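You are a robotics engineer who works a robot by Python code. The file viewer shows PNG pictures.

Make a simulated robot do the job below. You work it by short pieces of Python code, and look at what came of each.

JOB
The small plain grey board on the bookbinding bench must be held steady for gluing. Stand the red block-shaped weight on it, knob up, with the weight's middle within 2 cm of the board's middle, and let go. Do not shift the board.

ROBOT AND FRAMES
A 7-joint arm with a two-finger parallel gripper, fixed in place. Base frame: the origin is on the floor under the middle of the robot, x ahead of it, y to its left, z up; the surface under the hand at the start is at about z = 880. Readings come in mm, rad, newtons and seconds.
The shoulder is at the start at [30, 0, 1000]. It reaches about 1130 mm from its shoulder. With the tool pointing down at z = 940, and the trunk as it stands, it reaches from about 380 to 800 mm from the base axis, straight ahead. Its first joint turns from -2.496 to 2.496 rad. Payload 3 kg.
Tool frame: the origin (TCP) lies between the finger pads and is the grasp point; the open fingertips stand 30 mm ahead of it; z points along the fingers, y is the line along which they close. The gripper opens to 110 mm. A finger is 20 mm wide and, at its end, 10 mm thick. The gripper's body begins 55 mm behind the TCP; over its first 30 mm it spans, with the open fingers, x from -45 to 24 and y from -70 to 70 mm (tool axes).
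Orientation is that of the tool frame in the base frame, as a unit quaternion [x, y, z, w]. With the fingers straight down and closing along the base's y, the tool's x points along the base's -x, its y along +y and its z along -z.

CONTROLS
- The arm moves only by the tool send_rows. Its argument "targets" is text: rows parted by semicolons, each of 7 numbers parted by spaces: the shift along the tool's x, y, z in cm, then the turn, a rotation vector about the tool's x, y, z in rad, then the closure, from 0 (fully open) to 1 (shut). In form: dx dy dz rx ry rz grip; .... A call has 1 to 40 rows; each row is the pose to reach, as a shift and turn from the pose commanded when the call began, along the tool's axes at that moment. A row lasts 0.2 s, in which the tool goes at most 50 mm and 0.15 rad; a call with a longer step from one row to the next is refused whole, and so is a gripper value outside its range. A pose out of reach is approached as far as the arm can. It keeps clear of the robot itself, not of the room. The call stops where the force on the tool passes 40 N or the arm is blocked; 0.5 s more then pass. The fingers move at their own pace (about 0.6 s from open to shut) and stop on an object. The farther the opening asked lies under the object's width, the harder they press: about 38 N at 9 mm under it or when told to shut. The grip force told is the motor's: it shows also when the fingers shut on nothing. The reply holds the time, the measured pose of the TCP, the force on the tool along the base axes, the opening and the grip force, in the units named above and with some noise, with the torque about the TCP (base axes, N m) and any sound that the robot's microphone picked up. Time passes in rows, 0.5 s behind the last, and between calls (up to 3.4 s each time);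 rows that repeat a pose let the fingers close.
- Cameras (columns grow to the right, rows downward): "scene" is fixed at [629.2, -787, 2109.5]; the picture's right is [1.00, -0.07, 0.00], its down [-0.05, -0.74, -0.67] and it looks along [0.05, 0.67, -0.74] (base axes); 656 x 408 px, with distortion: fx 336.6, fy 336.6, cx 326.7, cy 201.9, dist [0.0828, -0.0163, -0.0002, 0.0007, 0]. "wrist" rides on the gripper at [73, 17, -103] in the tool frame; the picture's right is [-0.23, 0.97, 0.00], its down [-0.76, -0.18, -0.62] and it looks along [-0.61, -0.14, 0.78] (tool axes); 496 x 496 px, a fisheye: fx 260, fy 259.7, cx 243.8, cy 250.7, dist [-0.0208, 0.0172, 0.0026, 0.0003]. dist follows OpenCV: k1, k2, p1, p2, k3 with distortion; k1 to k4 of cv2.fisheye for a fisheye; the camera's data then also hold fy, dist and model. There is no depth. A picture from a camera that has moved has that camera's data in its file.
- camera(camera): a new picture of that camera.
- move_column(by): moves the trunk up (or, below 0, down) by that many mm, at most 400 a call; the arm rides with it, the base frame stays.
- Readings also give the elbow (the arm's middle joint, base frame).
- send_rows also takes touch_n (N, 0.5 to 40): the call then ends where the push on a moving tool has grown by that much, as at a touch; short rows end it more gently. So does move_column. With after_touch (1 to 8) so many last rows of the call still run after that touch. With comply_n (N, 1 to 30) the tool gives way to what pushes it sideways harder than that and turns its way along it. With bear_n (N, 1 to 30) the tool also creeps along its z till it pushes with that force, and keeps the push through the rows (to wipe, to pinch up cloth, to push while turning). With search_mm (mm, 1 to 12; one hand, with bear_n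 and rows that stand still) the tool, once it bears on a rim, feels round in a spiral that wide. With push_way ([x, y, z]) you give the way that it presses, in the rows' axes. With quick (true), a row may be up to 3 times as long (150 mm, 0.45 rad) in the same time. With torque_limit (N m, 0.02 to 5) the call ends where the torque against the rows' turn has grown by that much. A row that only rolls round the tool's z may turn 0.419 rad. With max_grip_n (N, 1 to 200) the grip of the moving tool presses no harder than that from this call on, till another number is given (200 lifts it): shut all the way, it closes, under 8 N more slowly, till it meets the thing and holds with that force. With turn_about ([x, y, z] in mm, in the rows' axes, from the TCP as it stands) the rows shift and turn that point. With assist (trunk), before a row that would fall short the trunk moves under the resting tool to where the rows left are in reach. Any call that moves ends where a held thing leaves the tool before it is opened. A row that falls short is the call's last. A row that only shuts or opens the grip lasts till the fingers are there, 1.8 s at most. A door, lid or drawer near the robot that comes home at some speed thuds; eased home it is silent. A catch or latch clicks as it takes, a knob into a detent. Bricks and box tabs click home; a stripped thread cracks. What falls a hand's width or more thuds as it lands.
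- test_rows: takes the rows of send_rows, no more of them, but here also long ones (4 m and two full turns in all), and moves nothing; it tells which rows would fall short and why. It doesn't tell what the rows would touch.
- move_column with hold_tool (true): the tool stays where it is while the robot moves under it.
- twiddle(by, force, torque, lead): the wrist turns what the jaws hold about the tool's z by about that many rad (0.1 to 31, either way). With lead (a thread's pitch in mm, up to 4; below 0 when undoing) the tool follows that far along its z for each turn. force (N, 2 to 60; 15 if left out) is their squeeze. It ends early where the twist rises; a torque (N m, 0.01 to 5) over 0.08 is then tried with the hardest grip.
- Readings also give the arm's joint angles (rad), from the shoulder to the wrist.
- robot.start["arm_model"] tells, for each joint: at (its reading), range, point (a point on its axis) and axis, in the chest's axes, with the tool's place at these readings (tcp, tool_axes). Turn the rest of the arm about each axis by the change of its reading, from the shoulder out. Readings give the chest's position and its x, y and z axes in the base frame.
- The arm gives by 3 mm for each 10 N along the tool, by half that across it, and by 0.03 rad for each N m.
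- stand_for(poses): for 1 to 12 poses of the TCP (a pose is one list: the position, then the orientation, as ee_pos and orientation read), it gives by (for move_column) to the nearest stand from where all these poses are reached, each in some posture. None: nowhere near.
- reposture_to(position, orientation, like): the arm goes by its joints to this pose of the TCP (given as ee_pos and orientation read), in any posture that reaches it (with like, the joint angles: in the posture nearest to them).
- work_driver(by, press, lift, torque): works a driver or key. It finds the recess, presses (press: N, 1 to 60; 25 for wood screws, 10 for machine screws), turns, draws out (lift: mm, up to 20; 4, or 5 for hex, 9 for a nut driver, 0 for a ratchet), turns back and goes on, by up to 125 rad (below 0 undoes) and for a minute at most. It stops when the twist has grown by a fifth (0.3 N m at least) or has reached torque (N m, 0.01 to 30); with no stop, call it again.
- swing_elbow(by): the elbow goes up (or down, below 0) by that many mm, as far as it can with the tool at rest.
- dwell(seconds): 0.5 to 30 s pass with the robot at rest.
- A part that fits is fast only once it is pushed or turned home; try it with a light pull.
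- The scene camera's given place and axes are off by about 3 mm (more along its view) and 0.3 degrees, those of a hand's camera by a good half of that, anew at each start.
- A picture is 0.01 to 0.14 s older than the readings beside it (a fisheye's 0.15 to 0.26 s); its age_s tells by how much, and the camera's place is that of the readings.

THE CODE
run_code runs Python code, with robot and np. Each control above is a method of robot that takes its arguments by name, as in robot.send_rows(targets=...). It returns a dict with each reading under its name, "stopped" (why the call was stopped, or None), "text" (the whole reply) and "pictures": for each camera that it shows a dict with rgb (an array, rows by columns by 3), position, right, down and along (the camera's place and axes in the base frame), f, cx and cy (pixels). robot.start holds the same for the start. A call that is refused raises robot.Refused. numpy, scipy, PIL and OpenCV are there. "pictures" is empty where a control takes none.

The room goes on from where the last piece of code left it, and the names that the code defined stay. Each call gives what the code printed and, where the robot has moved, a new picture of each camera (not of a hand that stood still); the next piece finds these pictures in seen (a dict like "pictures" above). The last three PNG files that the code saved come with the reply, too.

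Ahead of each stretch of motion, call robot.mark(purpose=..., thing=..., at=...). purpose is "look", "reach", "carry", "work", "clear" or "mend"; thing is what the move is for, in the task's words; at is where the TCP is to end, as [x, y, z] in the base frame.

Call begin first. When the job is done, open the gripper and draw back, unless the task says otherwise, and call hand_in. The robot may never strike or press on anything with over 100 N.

Request:
begin()

```text
The code runs in /workdir/runs/start0.
clock: 0.0
ee_pos: [357.8, 96.5, 1423.1]
orientation: [0.002, 1.0, -0.001, 0.0]
wrist_force: [0.4, -1.2, 0.2]
wrist_torque: [0.05, 0.01, -0.01]
grip_width: 110.0
grip_force: 0.1
joint angles: [-0.284, -0.003, 0.0, 0.272, 0.002, 0.686, 0.286]
elbow: [130.5, 31.4, 1624.3]
trunk travel left (down, up): [-379.0, 111.0]
chest position: [0.6, -0.6, 1084.5]
chest axes: [[1.0, 0.0, -0.0003], [0.0, 1.0, 0.0], [0.0003, 0.0, 1.0]]
at 0 s; pictures: scene, wrist
```

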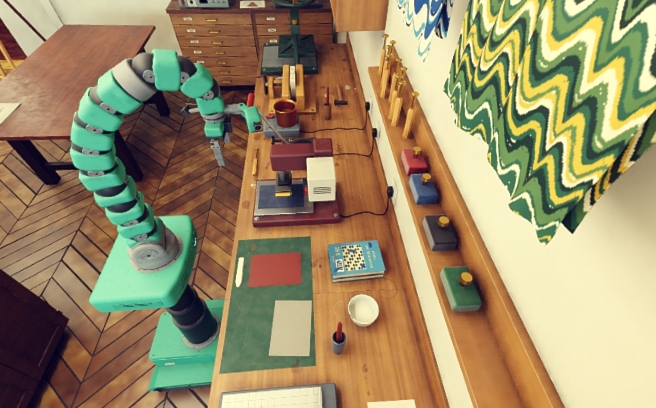

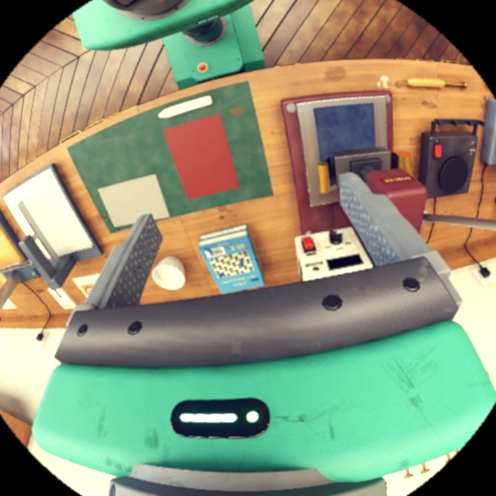

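```python
from PIL import Image
import cv2
S=robot.start
print({k:v for k,v in S.items() if k not in('pictures',)})
for n,p in S['pictures'].items():
    print(n,{k:v for k,v in p.items() if k!='rgb'})
def crop(p,box,s,name):
    im=Image.fromarray(p['rgb'].astype(np.uint8)).crop(box)
    im=im.resize((im.width*s,im.height*s),Image.BICUBIC); im.save(name)
sc=S['pictures']['scene']
crop(sc,(0,0,656,408),2,'a.png')
crop(sc,(380,125,500,325),6,'b.png')
crop(sc,(210,225,400,385),6,'c.png')
```

```text
{'stopped': None, 'text': 'clock: 0.0\nee_pos: [357.8, 96.5, 1423.1]\norientation: [0.002, 1.0, -0.001, 0.0]\nwrist_force: [0.4, -1.2, 0.2]\nwrist_torque: [0.05, 0.01, -0.01]\ngrip_width: 110.0\ngrip_force: 0.1\njoint angles: [-0.284, -0.003, 0.0, 0.272, 0.002, 0.686, 0.286]\nelbow: [130.5, 31.4, 1624.3]\ntrunk travel left (down, up): [-379.0, 111.0]\nchest position: [0.6, -0.6, 1084.5]\nchest axes: [[1.0, 0.0, -0.0003], [0.0, 1.0, 0.0], [0.0003, 0.0, 1.0]]', 'clock': 0.0, 'ee_pos': [357.8, 96.5, 1423.1], 'orientation': [0.002, 1.0, -0.001, 0.0], 'wrist_force': [0.4, -1.2, 0.2], 'wrist_torque': [0.05, 0.01, -0.01], 'grip_width': 110.0, 'grip_force': 0.1, 'joint angles': [-0.284, -0.003, 0.0, 0.272, 0.002, 0.686, 0.286], 'elbow': [130.5, 31.4, 1624.3], 'trunk travel left (down, up)': [-379.0, 111.0], 'chest position': [0.6, -0.6, 1084.5], 'chest axes': [[1.0, 0.0, -0.0003], [0.0, 1.0, 0.0], [0.0003, 0.0, 1.0]], 'arm_model': {'at': [-0.28484, -0.00297, -0.00052, 0.27279, 0.00122, 0.68644, 0.28658], 'range': [[-2.46091, 2.46091], [-0.41888, 0.64577], [-0.62832, 0.62832], [-0.29671, 0.64577], [-2.86234, 2.86234], [-0.68068, 0.68068], [-3.00197, 3.00197]], 'point': [[29.7, 0.0, -83.5], [29.0, -0.2, 145.4], [27.7, -0.5, 289.4], [130.3, 29.8, 542.4], [191.3, 47.6, 576.1], [356.3, 96.1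, 536.0], [356.3, 96.1, 476.0]], 'axis': [[0.0003, 0.0, -1.0], [-0.8432, 2.8791, -0.0002], [1.9193, 0.5621, 0.0185], [-1.1242, 3.8388, -0.0038], [0.8472, 0.2486, 0.4696], [-0.8448, 2.8786, 0.0005], [0.0001, 0.0002, -1.0]], 'slides': [False, False, False, False, False, False, False], 'tcp': [356.3, 96.1, 341.0], 'tool_axes': [[-1.0, 0.0011, -0.0001], [0.0011, 1.0, 0.0002], [0.0001, 0.0002, -1.0]]}}
scene {'position': array([ 629.2, -787. , 2109.5]), 'right': array([ 0.9976, -0.0697,  0.    ]), 'down': array([-0.0516, -0.7383, -0.6725]), 'along': array([ 0.0469,  0.6708, -0.7401]), 'f': 336.6, 'cx': 326.7, 'cy': 201.9, 'fy': 336.6, 'dist': array([ 0.0828, -0.0163, -0.0002,  0.0007,  0.    ]), 'model': 'radial', 'age_s': 0.042}
wrist {'position': array([ 284.7,  113. , 1527.2]), 'right': array([ 0.2277,  0.9737, -0.0014]), 'down': array([ 0.7616, -0.1773,  0.6233]), 'along': array([ 0.6067, -0.143 , -0.782 ]), 'f': 260.0, 'cx': 243.8, 'cy': 250.7, 'fy': 259.7, 'dist': array([-0.0208,  0.0172,  0.0026,  0.0003]), 'model': 'fisheye', 'age_s': 0.228}
at 0 s; pictures: a.png, b.png, c.png
```

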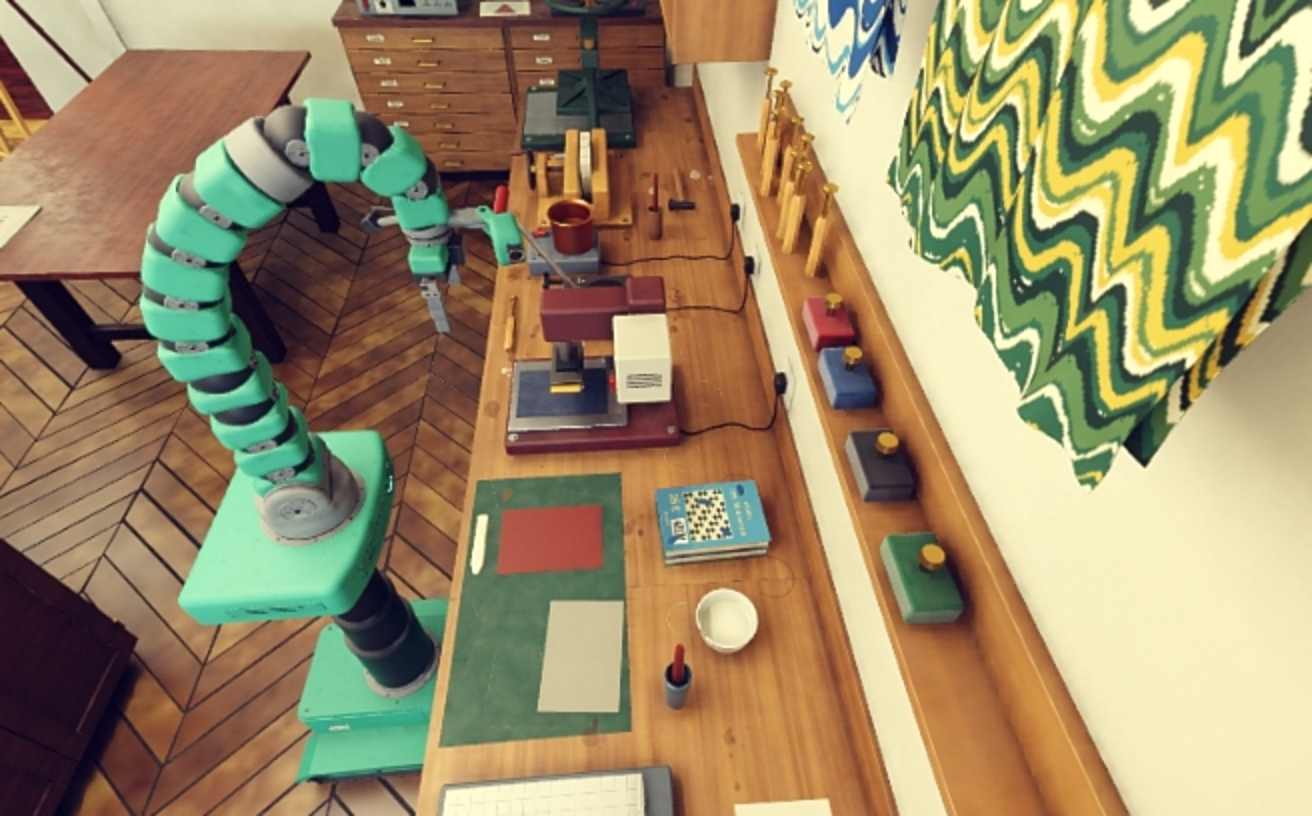

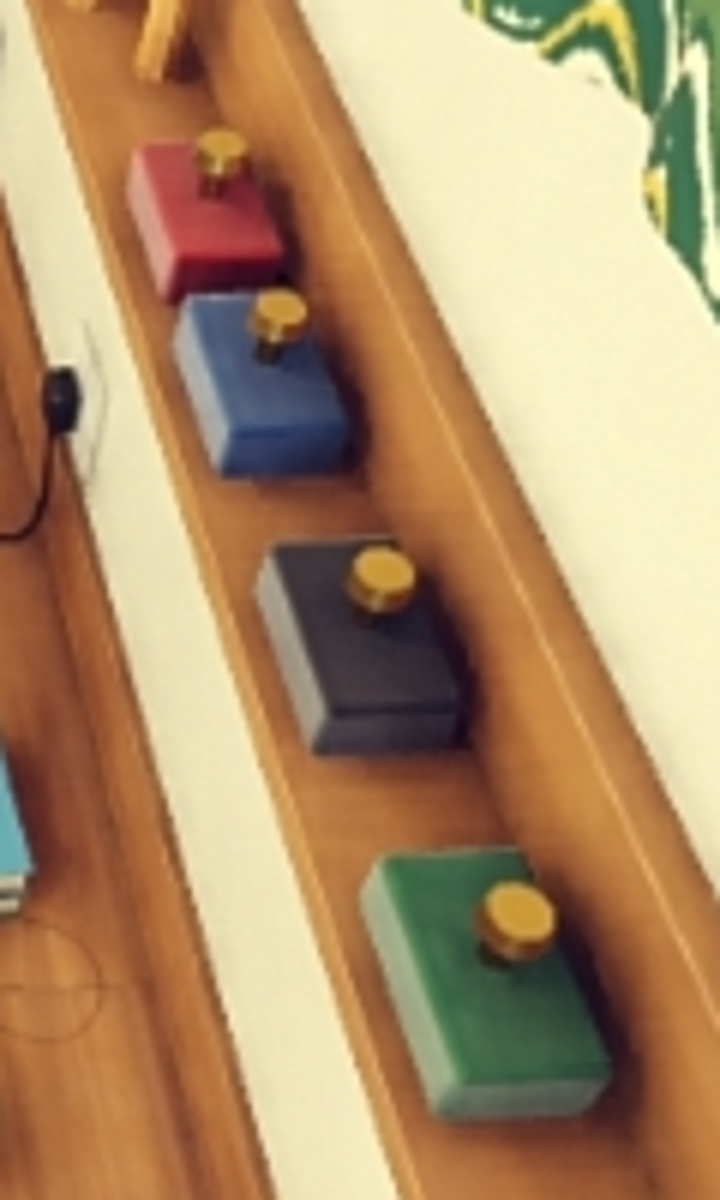

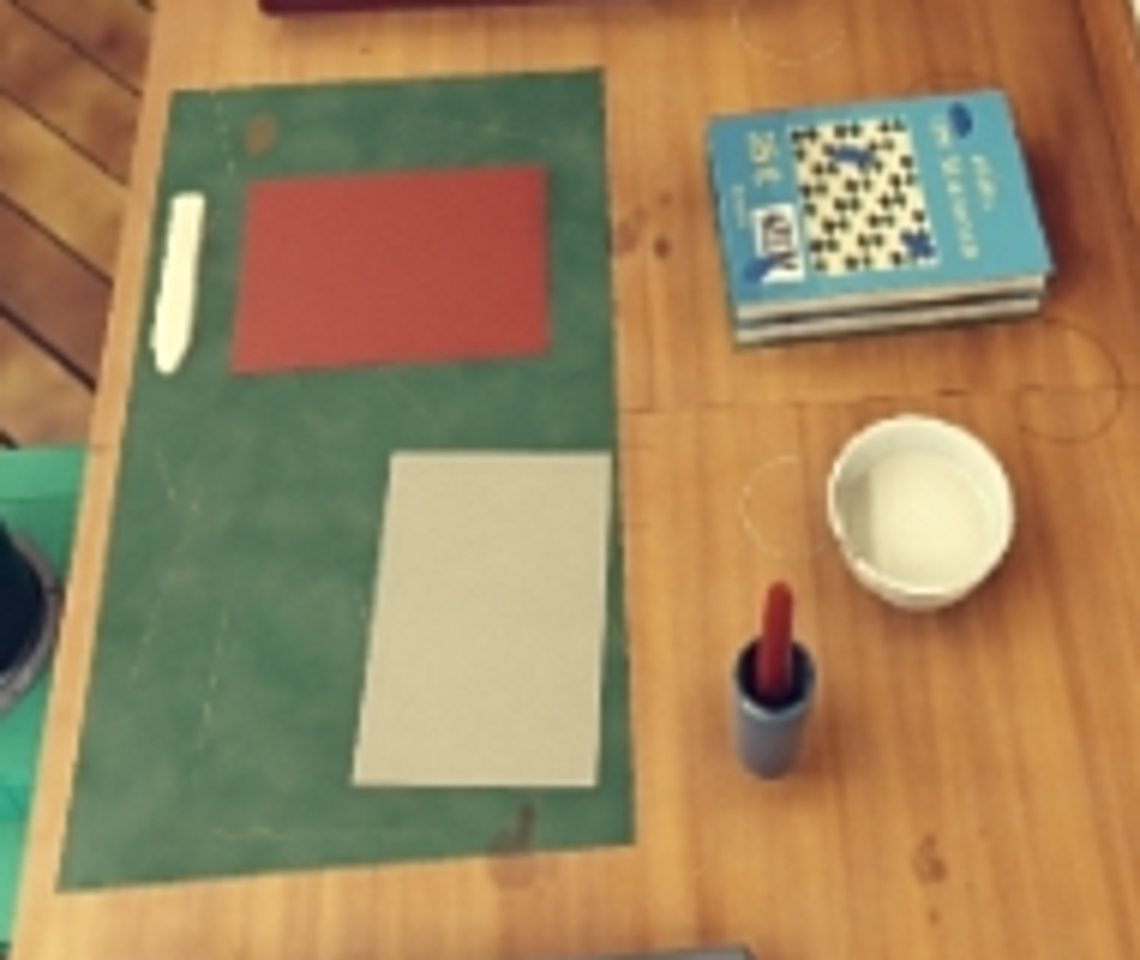

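```python
from scipy.spatial.transform import Rotation as Rot
def KD(p):
    return np.array([[p['f'],0,p['cx']],[0,p['fy'],p['cy']],[0,0,1.]]),np.array(p['dist'],float)
def RC(p): return np.array([p['right'],p['down'],p['along']]).T
def ray(p,uv):
    K,D=KD(p); a=np.array(uv,float).reshape(1,1,2)
    if p['model']=='fisheye':
        x=(a[0,0,0]-K[0,2])/K[0,0]; y=(a[0,0,1]-K[1,2])/K[1,1]
        td=np.hypot(x,y); t=td
        for i in range(30):
            t=td/(1+D[0]*t**2+D[1]*t**4+D[2]*t**6+D[3]*t**8)
        v=np.array([x/td*np.sin(t),y/td*np.sin(t),np.cos(t)])
    else:
        n=cv2.undistortPoints(a,K,D)[0,0]; v=np.array([n[0],n[1],1.])
    d=RC(p)@v
    return np.array(p['position'],float),d/np.linalg.norm(d)
def proj(p,P):
    K,D=KD(p); c=RC(p).T@(np.array(P,float)-p['position'])
    if p['model']=='fisheye':
        r=np.hypot(c[0],c[1]); t=np.arctan2(r,c[2]); td=t*(1+D[0]*t**2+D[1]*t**4+D[2]*t**6+D[3]*t**8)
        return np.array([K[0,0]*td*c[0]/r+K[0,2],K[1,1]*td*c[1]/r+K[1,2]])
    return cv2.projectPoints(c.reshape(1,1,3),np.zeros(3),np.zeros(3),K,D)[0][0,0]
def onz(p,uv,z):
    o,d=ray(p,uv); return o+d*(z-o[2])/d[2]
def onx(p,uv,x):
    o,d=ray(p,uv); return o+d*(x-o[0])/d[0]
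def tri(*obs):
    A=np.zeros((3,3));b=np.zeros(3);rs=[]
    for p,uv in obs:
        o,d=ray(p,uv);M=np.eye(3)-np.outer(d,d);A+=M;b+=M@o;rs.append((o,M))
    P=np.linalg.solve(A,b)
    return P,[round(float(np.linalg.norm(M@(P-o))),1) for o,M in rs]
np.set_printoptions(precision=2,suppress=True)
w0=S['pictures']['wrist']
crop(w0,(60,80,300,260),5,'a.png')
crop(w0,(340,380,496,496),6,'b.png')
crop(sc,(350,10,450,160),7,'c.png')
def un(box,s,xy): return (box[0]+(xy[0]+.5)/s-.5, box[1]+(xy[1]+.5)/s-.5)
B=[un((210,225),6,q) for q in[(392,452),(612,455),(597,786),(353,783)]]
for q in B: 
    P=onz(sc,q,882);print(q,P,proj(w0,P))
```

```text
(274.9166666666667, 299.9166666666667) [ 471.17 -171.88  882.  ] [157.87 173.82]
(311.5833333333333, 300.4166666666667) [ 612.59 -184.42  882.  ] [171.69 217.15]
(309.0833333333333, 355.58333333333337) [ 596.44 -383.55  882.  ] [116.28 226.97]
(268.4166666666667, 355.08333333333337) [ 456.94 -371.31  882.  ] [ 99.89 189.03]
at 0 s; pictures: a.png, b.png, c.png
```

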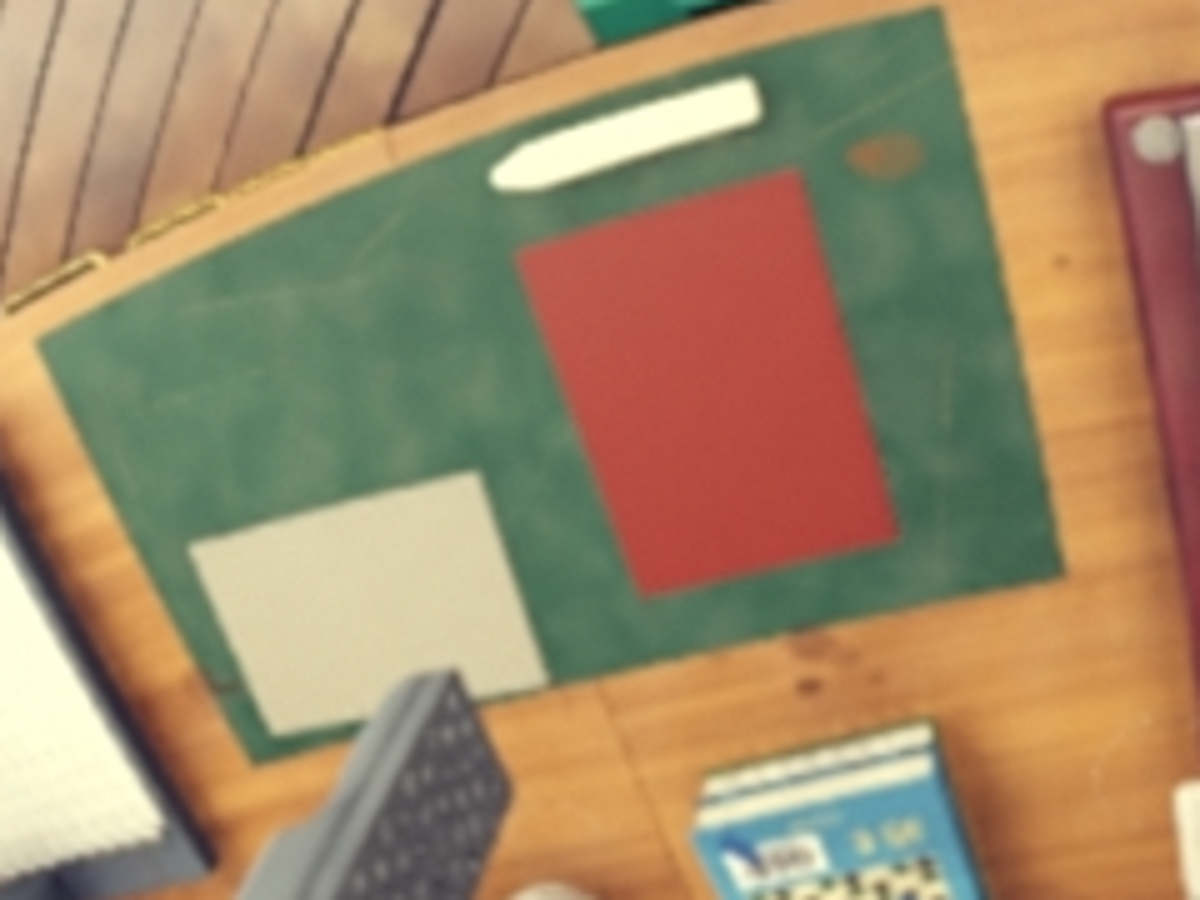

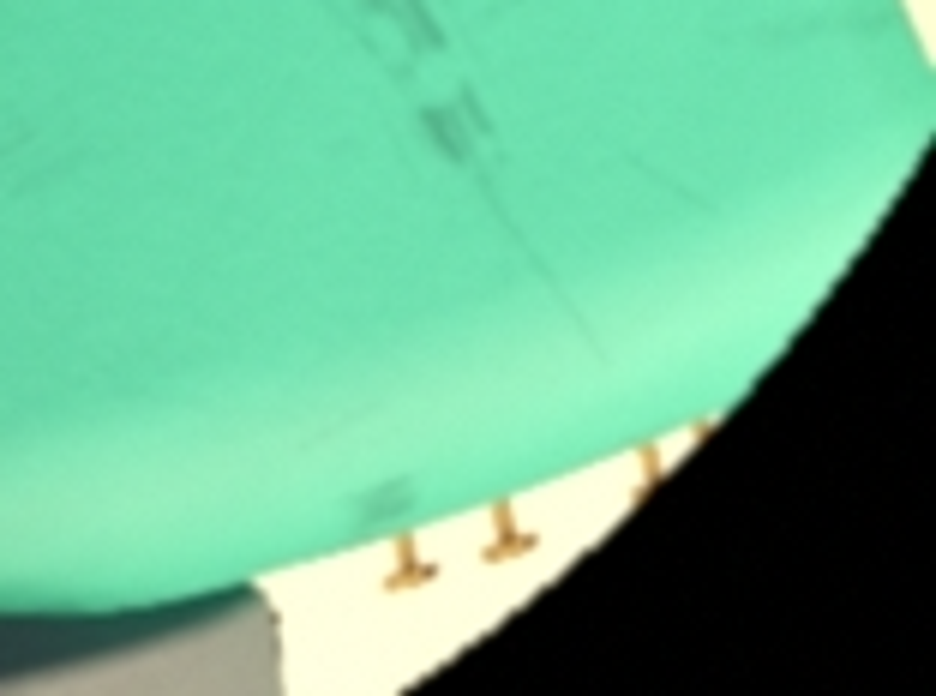

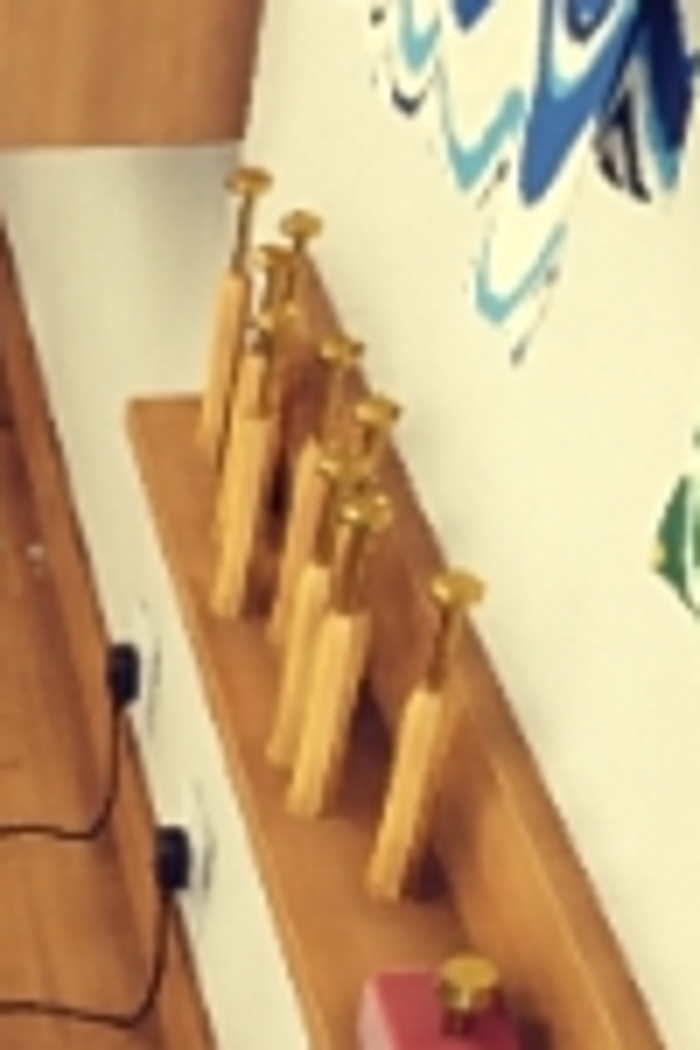

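```python
Wb=[un((60,80),5,q) for q in[(477,470),(549,684),(274,737),(188,546)]]
for a,b in zip(B,Wb): print(tri((sc,a),(w0,b)))
print('red sheet, mat')
for a,b in zip([(250,182),(545,166),(549,354),(230,374),(172,91),(603,68),(636,845),(56,892)],[(800,169),(899,536),(645,597),(516,254),(940,7),(1066,574),(254,766),(37,342)]):
    print(tri((sc,un((210,225),6,a)),(w0,un((60,80),5,b))))
print('tools')
for a in [(457,588),(364,510),(343,468),(376,411)]:
  for b in [(411,580),(510,549)]:
    print(a,b,tri((sc,un((350,10),7,a)),(w0,un((340,380),6,b))))
for z in (1150,1200,1250,1300,1350,1400):
    print(z,'toolbase',onz(sc,un((350,10),7,(385,892)),z),'red front bottom',onz(sc,un((380,125),6,(166,303)),z),'knob',onz(sc,un((380,125),6,(222,145)),z+65))
```

```text
(array([ 469.25, -176.  ,  887.67]), [2.9, 2.9])
(array([ 609.91, -187.73,  885.07]), [3.2, 3.2])
(array([ 594.57, -386.1 ,  886.74]), [2.2, 2.2])
(array([ 454.69, -374.45,  888.02]), [3.3, 3.3])
red sheet, mat
(array([361.69,  36.37, 888.16]), [2.5, 2.5])
(array([570.  ,  35.74, 883.99]), [3.7, 3.7])
(array([ 570.91, -112.26,  883.28]), [2.8, 2.8])
(array([ 361.68, -112.63,  888.17]), [2.1, 2.1])
(array([298.63, 119.25, 890.01]), [2.5, 2.5])
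(array([614.38, 120.46, 881.88]), [4.5, 4.5])
(array([ 614.51, -417.3 ,  881.55]), [3.1, 3.1])
(array([ 297.42, -415.33,  885.37]), [0.8, 0.8])
tools
(457, 588) (411, 580) (array([ 998.24,  306.52, 1528.26]), [60.3, 60.3])
(457, 588) (510, 549) (array([1002.81,  342.19, 1520.42]), [72.9, 72.9])
(364, 510) (411, 580) (array([ 955.4 ,  309.32, 1544.04]), [36.1, 36.1])
(364, 510) (510, 549) (array([ 960.27,  344.66, 1536.56]), [47.4, 47.4])
(343, 468) (411, 580) (array([ 946.83,  313.42, 1552.21]), [25.3, 25.3])
(343, 468) (510, 549) (array([ 952.12,  349.19, 1544.84]), [36.2, 36.2])
(376, 411) (411, 580) (array([ 966.05,  326.  , 1562.3 ]), [14.8, 14.8])
(376, 411) (510, 549) (array([ 972.78,  363.98, 1554.8 ]), [25.7, 25.7])
1150 toolbase [1077.61  462.23 1150.  ] red front bottom [1032.05  208.65 1150.  ] knob [1078.95  295.18 1215.  ]
1200 toolbase [1054.25  397.13 1200.  ] red front bottom [1011.06  156.77 1200.  ] knob [1053.81  234.69 1265.  ]
1250 toolbase [1030.88  332.03 1250.  ] red front bottom [ 990.07  104.89 1250.  ] knob [1028.67  174.2  1315.  ]
1300 toolbase [1007.51  266.93 1300.  ] red front bottom [ 969.07   53.   1300.  ] knob [1003.53  113.71 1365.  ]
1350 toolbase [ 984.15  201.84 1350.  ] red front bottom [ 948.08    1.12 1350.  ] knob [ 978.39   53.22 1415.  ]
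1400 toolbase [ 960.78  136.74 1400.  ] red front bottom [ 927.09  -50.77 1400.  ] knob [ 953.25   -7.27 1465.  ]
at 0 s; pictures: none, as the robot has not moved
```

```python
for b in [(411,580),(510,549),(648,495)]:
  print(ray(w0,un((340,380),6,b)))
  for a in [(457,588),(364,510),(343,468),(376,411),(340,349),(272,322),(276,255),(300,222),(248,180)]:
    print(a,b,tri((sc,un((350,10),7,a)),(w0,un((340,380),6,b))))
for a in [(390,191),(374,133),(367,106)]:
    print(tri((sc,a),(w0,(484,272))))
crop(w0,(0,0,496,496),2,'a.png')
crop(sc,(230,90,440,250),6,'b.png')
crop(sc,(380,250,600,408),5,'c.png')
```

```text
(array([ 284.7,  113. , 1527.2]), array([0.95, 0.31, 0.07]))
(457, 588) (411, 580) (array([ 998.24,  306.52, 1528.26]), [60.3, 60.3])
(364, 510) (411, 580) (array([ 955.4 ,  309.32, 1544.04]), [36.1, 36.1])
(343, 468) (411, 580) (array([ 946.83,  313.42, 1552.21]), [25.3, 25.3])
(376, 411) (411, 580) (array([ 966.05,  326.  , 1562.3 ]), [14.8, 14.8])
(340, 349) (411, 580) (array([ 949.81,  329.62, 1574.72]), [1.0, 1.0])
(272, 322) (411, 580) (array([ 916.41,  323.94, 1581.1 ]), [10.9, 10.9])
(276, 255) (411, 580) (array([ 919.92,  331.75, 1593.79]), [24.7, 24.7])
(300, 222) (411, 580) (array([ 932.36,  338.25, 1599.66]), [30.2, 30.2])
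(248, 180) (411, 580) (array([ 907.21,  334.92, 1608.52]), [41.6, 41.6])
(array([ 284.7,  113. , 1527.2]), array([0.93, 0.36, 0.07]))
(457, 588) (510, 549) (array([1002.81,  342.19, 1520.42]), [72.9, 72.9])
(364, 510) (510, 549) (array([ 960.27,  344.66, 1536.56]), [47.4, 47.4])
(343, 468) (510, 549) (array([ 952.12,  349.19, 1544.84]), [36.2, 36.2])
(376, 411) (510, 549) (array([ 972.78,  363.98, 1554.8 ]), [25.7, 25.7])
(340, 349) (510, 549) (array([ 956.9 ,  367.89, 1567.48]), [9.3, 9.3])
(272, 322) (510, 549) (array([ 922.75,  360.72, 1574.26]), [1.4, 1.4])
(276, 255) (510, 549) (array([ 927.14,  369.84, 1587.09]), [15.5, 15.5])
(300, 222) (510, 549) (array([ 940.38,  377.64, 1592.93]), [20.9, 20.9])
(248, 180) (510, 549) (array([ 914.75,  373.34, 1602.18]), [33.0, 33.0])
(array([ 284.7,  113. , 1527.2]), array([0.9 , 0.43, 0.06]))
(457, 588) (648, 495) (array([1007.95,  393.91, 1507.98]), [91.1, 91.1])
(364, 510) (648, 495) (array([ 966.28,  396.54, 1524.54]), [63.5, 63.5])
(343, 468) (648, 495) (array([ 958.9 ,  401.98, 1532.92]), [51.8, 51.8])
(376, 411) (648, 495) (array([ 981.76,  420.43, 1542.58]), [41.5, 41.5])
(340, 349) (648, 495) (array([ 966.59,  425.11, 1555.61]), [24.0, 24.0])
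(272, 322) (648, 495) (array([ 931.43,  415.8 , 1563.02]), [12.2, 12.2])
(276, 255) (648, 495) (array([ 937.24,  427.22, 1575.98]), [2.4, 2.4])
(300, 222) (648, 495) (array([ 951.72,  437.17, 1581.72]), [7.7, 7.7])
(248, 180) (648, 495) (array([ 925.43,  431.5 , 1591.58]), [20.8, 20.8])
(array([ 925.07,  547.17, 1017.19]), [241.6, 241.6])
(array([1011.84,  881.  ,  961.53]), [74.7, 74.7])
(array([ 978.71,  903.35, 1038.22]), [3.5, 3.5])
at 0 s; pictures: a.png, b.png, c.png
```

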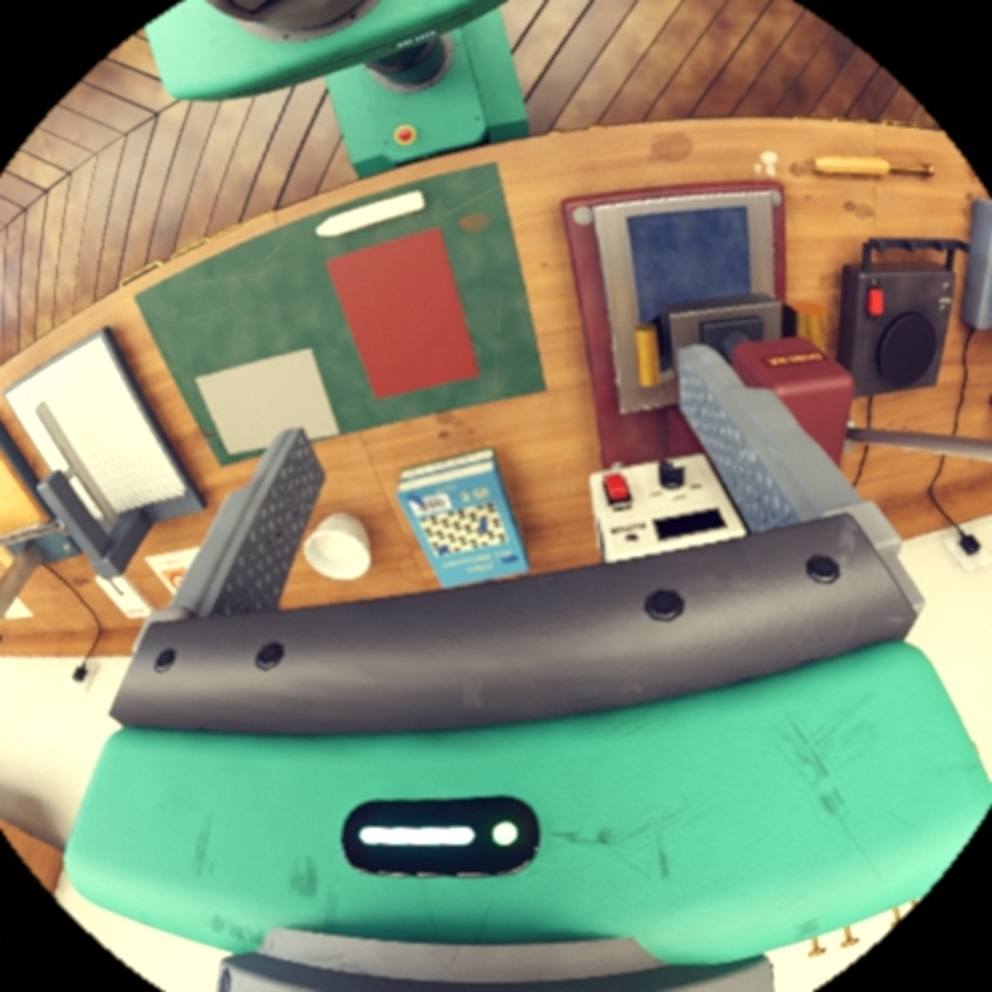

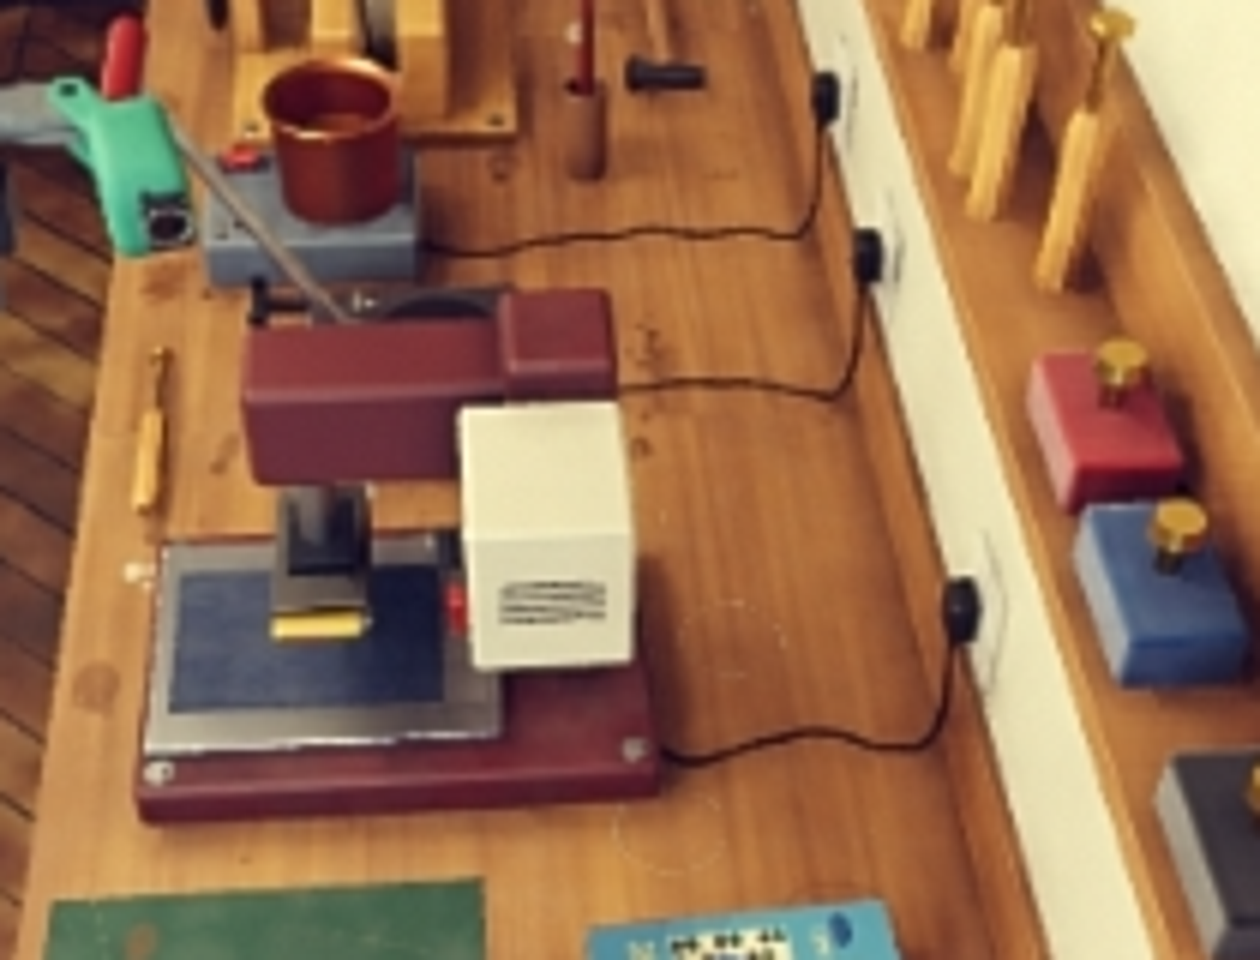

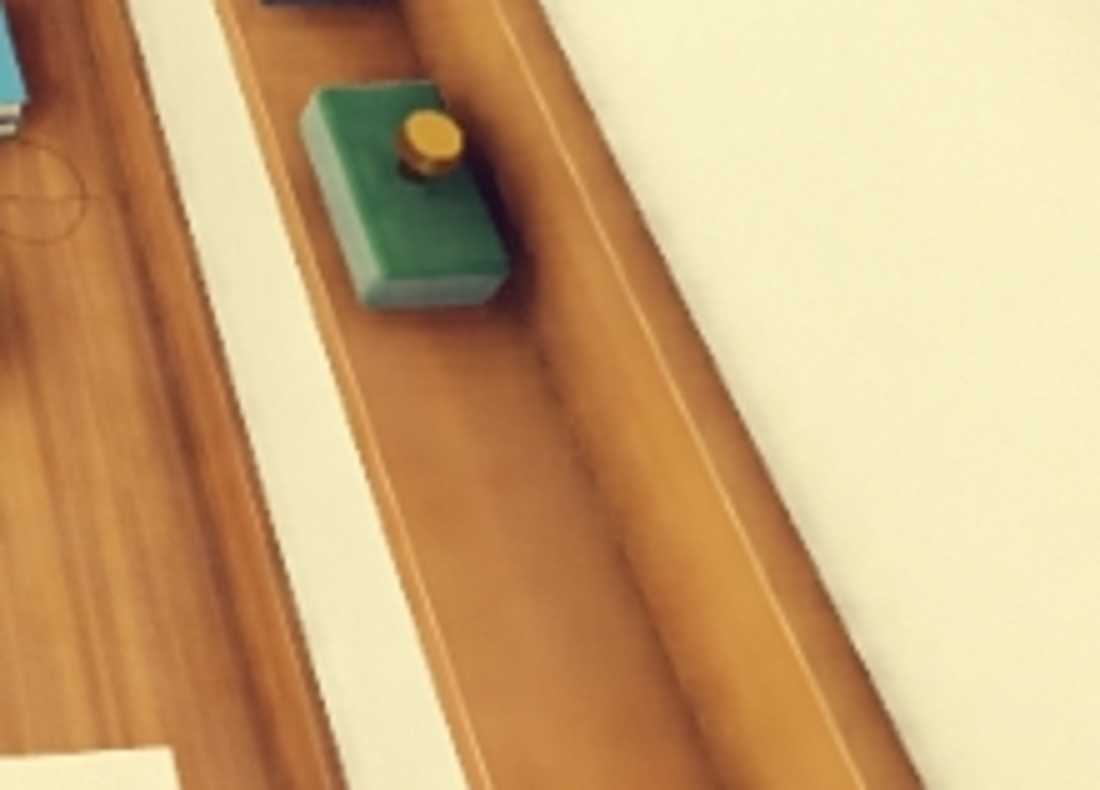

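```python
ims=[robot.camera(camera='scene')['pictures']['scene']['rgb'].astype(float) for i in range(6)]
scm=dict(sc); scm['rgb']=np.mean(ims,0)
crop(scm,(165,55,295,180),9,'a.png')
crop(scm,(392,135,448,212),14,'b.png')
for P in [(357.8,96.5,1423.1),(357.8,96.5-60,1393),(357.8,96.5+60,1393),(284.7,113,1527.2),(357.8,96.5,1560),(357.8,96.5,1620)]:
    print(P,proj(sc,P),(proj(sc,P)-[165,55]+.5)*9)
for z in (1380,1400,1420,1440):
    print(z,[ (proj(sc,(x,y,z))-[350,10]+.5)*7 for x,y in[(949.8,329.6),(922.7,360.7),(937,427)]])
```

```text
(357.8, 96.5, 1423.1) [222.95 146.72] [526.05 829.97]
(357.8, 36.5, 1393) [222.65 166.33] [ 523.38 1006.45]
(357.8, 156.5, 1393) [227.38 142.63] [565.92 793.17]
(284.7, 113, 1527.2) [190.15 116.14] [230.81 554.74]
(357.8, 96.5, 1560) [211.71 108.86] [424.88 489.25]
(357.8, 96.5, 1620) [205.9   89.48] [372.57 314.79]
1380 [array([281.81, 707.99]), array([222.75, 678.83]), array([227.43, 613.61])]
1400 [array([287.18, 675.41]), array([227.34, 646.38]), array([231.95, 581.4 ])]
1420 [array([292.7 , 642.01]), array([232.06, 613.12]), array([236.58, 548.42])]
1440 [array([298.37, 607.75]), array([236.9 , 579.03]), array([241.34, 514.63])]
at 0 s; pictures: a.png, b.png
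```

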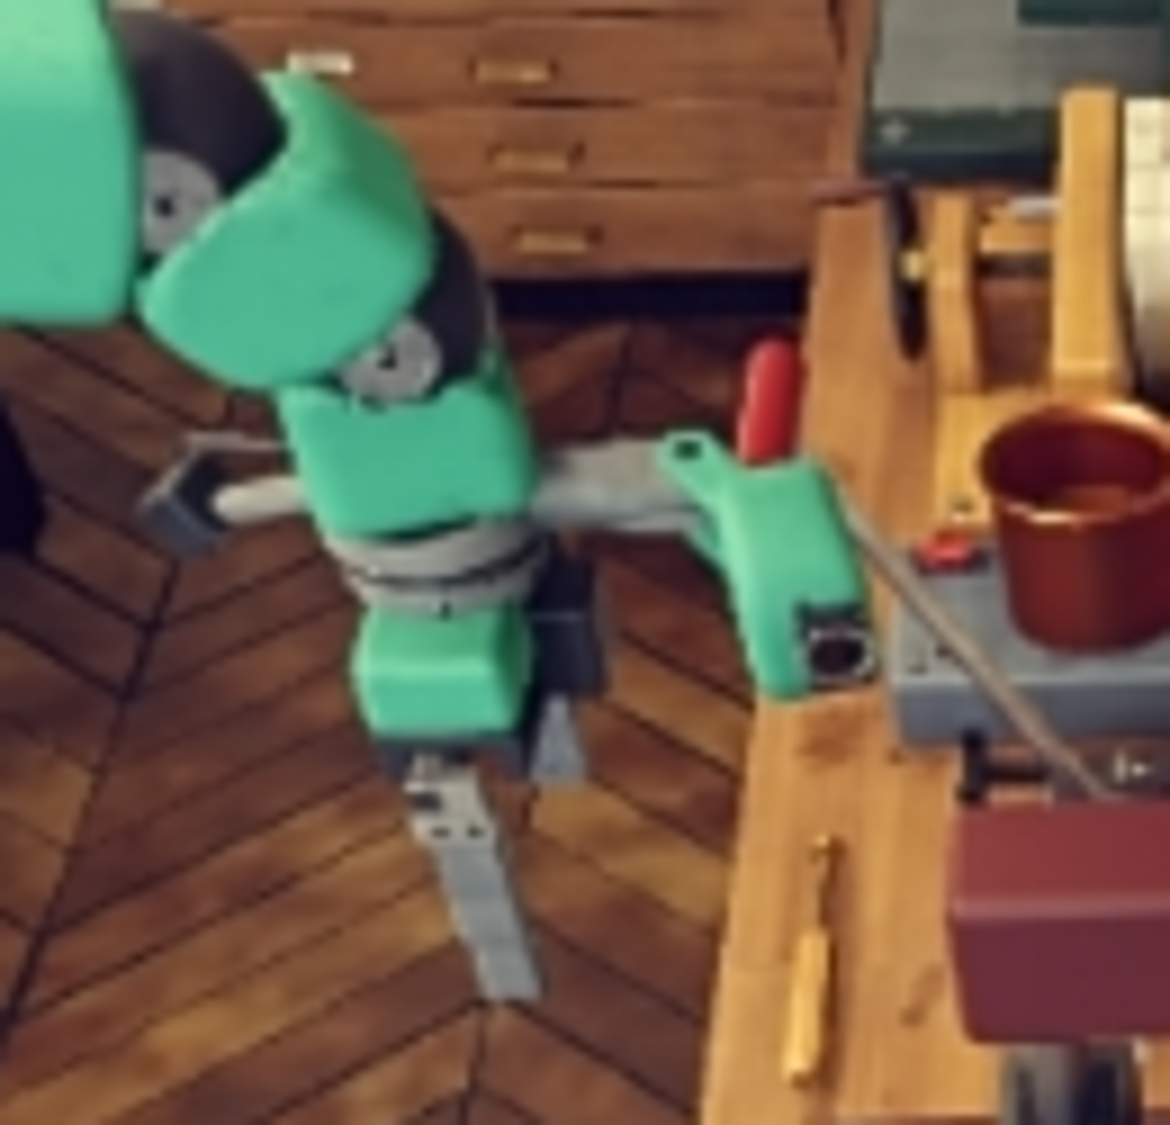

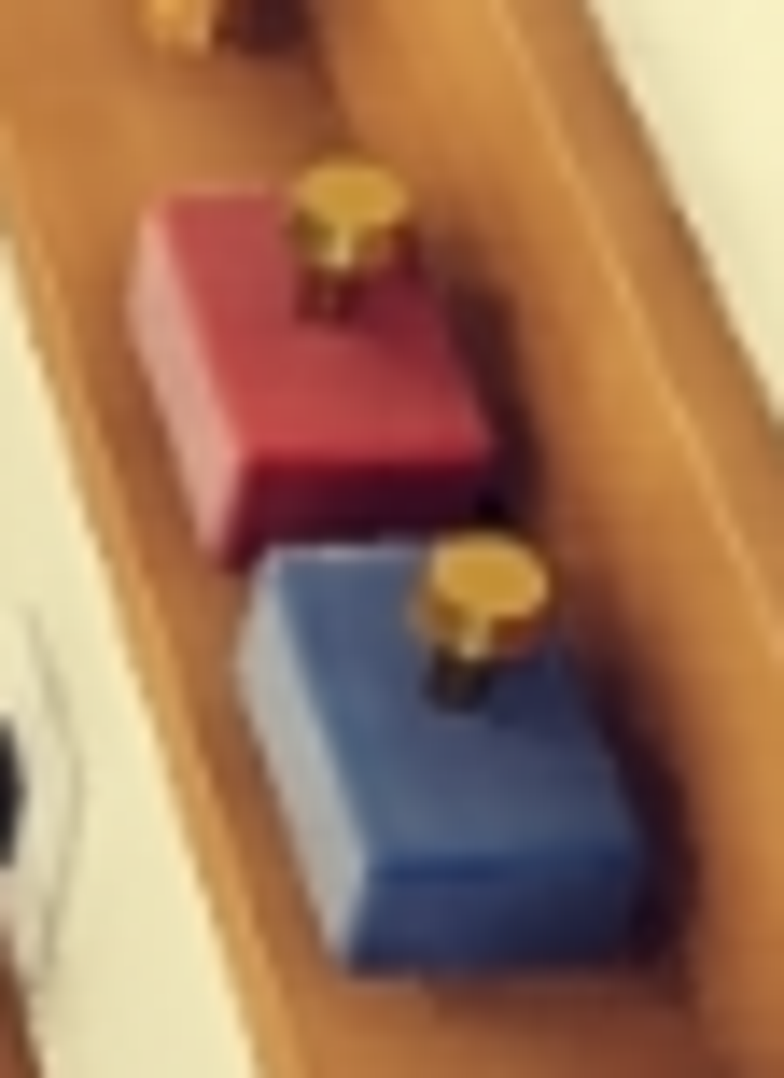

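```python
def ony(p,uv,y):
    o,d=ray(p,uv); return o+d*(y-o[1])/d[1]
for q in [(875,680),(770,695),(820,465),(690,440),(540,480),(600,690),(580,780),(145,510),(190,440)]:
    print(q,[ony(sc,un((165,55),9,q),y)-[357.8,96.5,1423.1] for y in (50,96,140)])
u=lambda q:un((392,135),14,q)
zs=1420
P=onz(sc,u((222,572)),zs);print('bottom near-front',P, 'bottom far-front',onz(sc,u((126,305)),zs))
for h in (25,30,35,40):
    print(h,[onz(sc,u(q),zs+h) for q in[(246,455),(494,450),(158,192)]], 'stem',onz(sc,u((325,312)),zs+h))
for h in (55,60,65,70,75):
    print(h,[onz(sc,u(q),zs+h) for q in[(352,195),(296,195),(408,195)]])
print('blue',[onz(sc,u(q),zs+33) for q in[(372,860),(640,850),(272,545)]])
print('shelf front',[onz(sc,u(q),zs) for q in[(20,200),(290,1000)]])
v=lambda q:un((380,250),5,q)
print('shelf back',[onz(sc,v(q),zs) for q in[(540,350),(700,740)]])
print('front',[onz(sc,v(q),zs) for q in[(345,370),(485,780)]])
for x in (990,1000,1010):
  print('backboard top',[onx(sc,v(q),x) for q in[(600,230),(850,770),(655,230),(910,770)]])
  print('paper',[onx(sc,q,x-20) for q in[(545,243),(444,92),(457,127),(424,62)]])
print('first tool',onz(sc,un((350,10),7,(385,892)),zs))
```

```text
(875, 680) [array([138.57, -46.5 ,  91.35]), array([131.27,  -0.5 ,  58.65]), array([124.29,  43.5 ,  27.37])]
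(770, 695) [array([104.02, -46.5 ,  86.94]), array([94.82, -0.5 , 54.  ]), array([86.02, 43.5 , 22.48])]
(820, 465) [array([133.5 , -46.5 , 170.24]), array([125.93,  -0.5 , 141.88]), array([118.68,  43.5 , 114.74])]
(690, 440) [array([ 96.23, -46.5 , 179.93]), array([ 86.61,  -0.5 , 152.1 ]), array([ 77.4 ,  43.5 , 125.47])]
(540, 480) [array([ 49.03, -46.5 , 167.78]), array([ 36.81,  -0.5 , 139.28]), array([ 25.12,  43.5 , 112.01])]
(600, 690) [array([ 50.48, -46.5 ,  91.08]), array([38.34, -0.5 , 58.36]), array([26.73, 43.5 , 27.07])]
(580, 780) [array([ 36.45, -46.5 ,  55.7 ]), array([23.54, -0.5 , 21.04]), array([ 11.19,  43.5 , -12.12])]
(145, 510) [array([-69.03, -46.5 , 160.79]), array([-87.74,  -0.5 , 131.9 ]), array([-105.64,   43.5 ,  104.27])]
(190, 440) [array([-48.72, -46.5 , 183.85]), array([-66.31,  -0.5 , 156.23]), array([-83.14,  43.5 , 129.81])]
bottom near-front [ 918.8   -72.87 1420.  ] bottom far-front [ 917.27   14.41 1420.  ]
25 [array([ 921.32,  -64.09, 1445.  ]), array([ 972.64,  -66.48, 1445.  ]), array([ 921.96,   22.67, 1445.  ])] stem [ 948.59  -20.23 1445.  ]
30 [array([ 919.12,  -69.53, 1450.  ]), array([ 970.06,  -71.9 , 1450.  ]), array([ 919.76,   16.58, 1450.  ])] stem [ 946.18  -26.   1450.  ]
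35 [array([ 916.92,  -74.97, 1455.  ]), array([ 967.47,  -77.32, 1455.  ]), array([ 917.56,   10.49, 1455.  ])] stem [ 943.78  -31.77 1455.  ]
40 [array([ 914.73,  -80.41, 1460.  ]), array([ 964.89,  -82.74, 1460.  ]), array([ 915.35,    4.4 , 1460.  ])] stem [ 941.38  -37.54 1460.  ]
55 [array([ 948.82,  -18.09, 1475.  ]), array([ 937.21,  -17.15, 1475.  ]), array([ 960.4 ,  -19.03, 1475.  ])]
60 [array([ 946.3 ,  -24.15, 1480.  ]), array([ 934.79,  -23.22, 1480.  ]), array([ 957.79,  -25.08, 1480.  ])]
65 [array([ 943.78,  -30.21, 1485.  ]), array([ 932.36,  -29.29, 1485.  ]), array([ 955.18,  -31.13, 1485.  ])]
70 [array([ 941.26,  -36.27, 1490.  ]), array([ 929.93,  -35.35, 1490.  ]), array([ 952.57,  -37.18, 1490.  ])]
75 [array([ 938.74,  -42.33, 1495.  ]), array([ 927.5 ,  -41.42, 1495.  ]), array([ 949.96,  -43.23, 1495.  ])]
blue [array([ 914.89, -187.65, 1453.  ]), array([ 965.63, -188.65, 1453.  ]), array([ 916.74,  -99.95, 1453.  ])]
shelf front [array([ 901.1 ,   52.75, 1420.  ]), array([ 904.17, -193.22, 1420.  ])]
shelf back [array([ 980.43, -511.89, 1420.  ]), array([ 978.72, -649.79, 1420.  ])]
front [array([ 898.79, -516.15, 1420.  ]), array([ 899.69, -658.5 , 1420.  ])]
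backboard top [array([ 990.  , -491.79, 1484.06]), array([ 990.  , -671.64, 1481.22]), array([ 990.  , -508.93, 1518.33]), array([ 990.  , -677.84, 1511.68])]
paper [array([ 970.  , -511.49, 1690.96]), array([ 970.  ,  -42.99, 1667.96]), array([ 970.  , -160.16, 1648.4 ]), array([ 970.  ,  138.57, 1656.29])]
backboard top [array([1000.  , -483.61, 1466.72]), array([1000.  , -668.45, 1463.8 ]), array([1000.  , -501.22, 1501.95]), array([1000.  , -674.82, 1495.11])]
paper [array([ 980.  , -503.41, 1678.68]), array([ 980.  ,  -21.16, 1655.  ]), array([ 980.  , -141.77, 1634.87]), array([ 980.  ,  165.73, 1642.99])]
backboard top [array([1010.  , -475.42, 1449.39]), array([1010.  , -665.25, 1446.39]), array([1010.  , -493.52, 1485.56]), array([1010.  , -671.79, 1478.54])]
paper [array([ 990.  , -495.32, 1666.4 ]), array([ 990.  ,    0.67, 1642.05]), array([ 990.  , -123.37, 1621.34]), array([ 990.  ,  192.89, 1629.69])]
first tool [ 951.43  110.7  1420.  ]
at 0 s; pictures: none, as the robot has not moved
```

```python
R0=Rot.from_quat([0,1,0,0])
def ori(tilt,yaw=0,roll=0):
    return Rot.from_euler('z',yaw,degrees=True)*Rot.from_euler('y',-tilt,degrees=True)*R0*Rot.from_euler('z',roll,degrees=True)
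print(ori(60).as_matrix())
def pose(P,R): return [float(a) for a in P]+[float(a) for a in R.as_quat()]
for t in (30,45,55,60,70,80,90):
    r=robot.stand_for(poses=[pose((943,-31,1478),ori(t))]); print('shelf',t,r['text'])
    for yaw in (0,-28,-60,-90):
        r=robot.stand_for(poses=[pose((532,-281,943),ori(t,yaw))]); print('   board',t,yaw,r['text'])
```

```text
[[-0.5   0.    0.87]
 [ 0.    1.    0.  ]
 [-0.87  0.   -0.5 ]]
shelf 30 by: None
   board 30 0 by: 0.0
   board 30 -28 by: 0.0
   board 30 -60 by: 0.0
   board 30 -90 by: 0.0
shelf 45 by: None
   board 45 0 by: 0.0
   board 45 -28 by: 0.0
   board 45 -60 by: 0.0
   board 45 -90 by: 0.0
shelf 55 by: None
   board 55 0 by: 0.0
   board 55 -28 by: 0.0
   board 55 -60 by: 0.0
   board 55 -90 by: 0.0
shelf 60 by: None
   board 60 0 by: 0.0
   board 60 -28 by: 0.0
   board 60 -60 by: 0.0
   board 60 -90 by: 0.0
shelf 70 by: 100.0
   board 70 0 by: 0.0
   board 70 -28 by: 100.0
   board 70 -60 by: 0.0
   board 70 -90 by: 0.0
shelf 80 by: 100.0
   board 80 0 by: 0.0
   board 80 -28 by: 100.0
   board 80 -60 by: 0.0
   board 80 -90 by: 0.0
shelf 90 by: 100.0
   board 90 0 by: 0.0
   board 90 -28 by: 0.0
   board 90 -60 by: 0.0
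   board 90 -90 by: 0.0
at 0 s; pictures: scene, wrist
```

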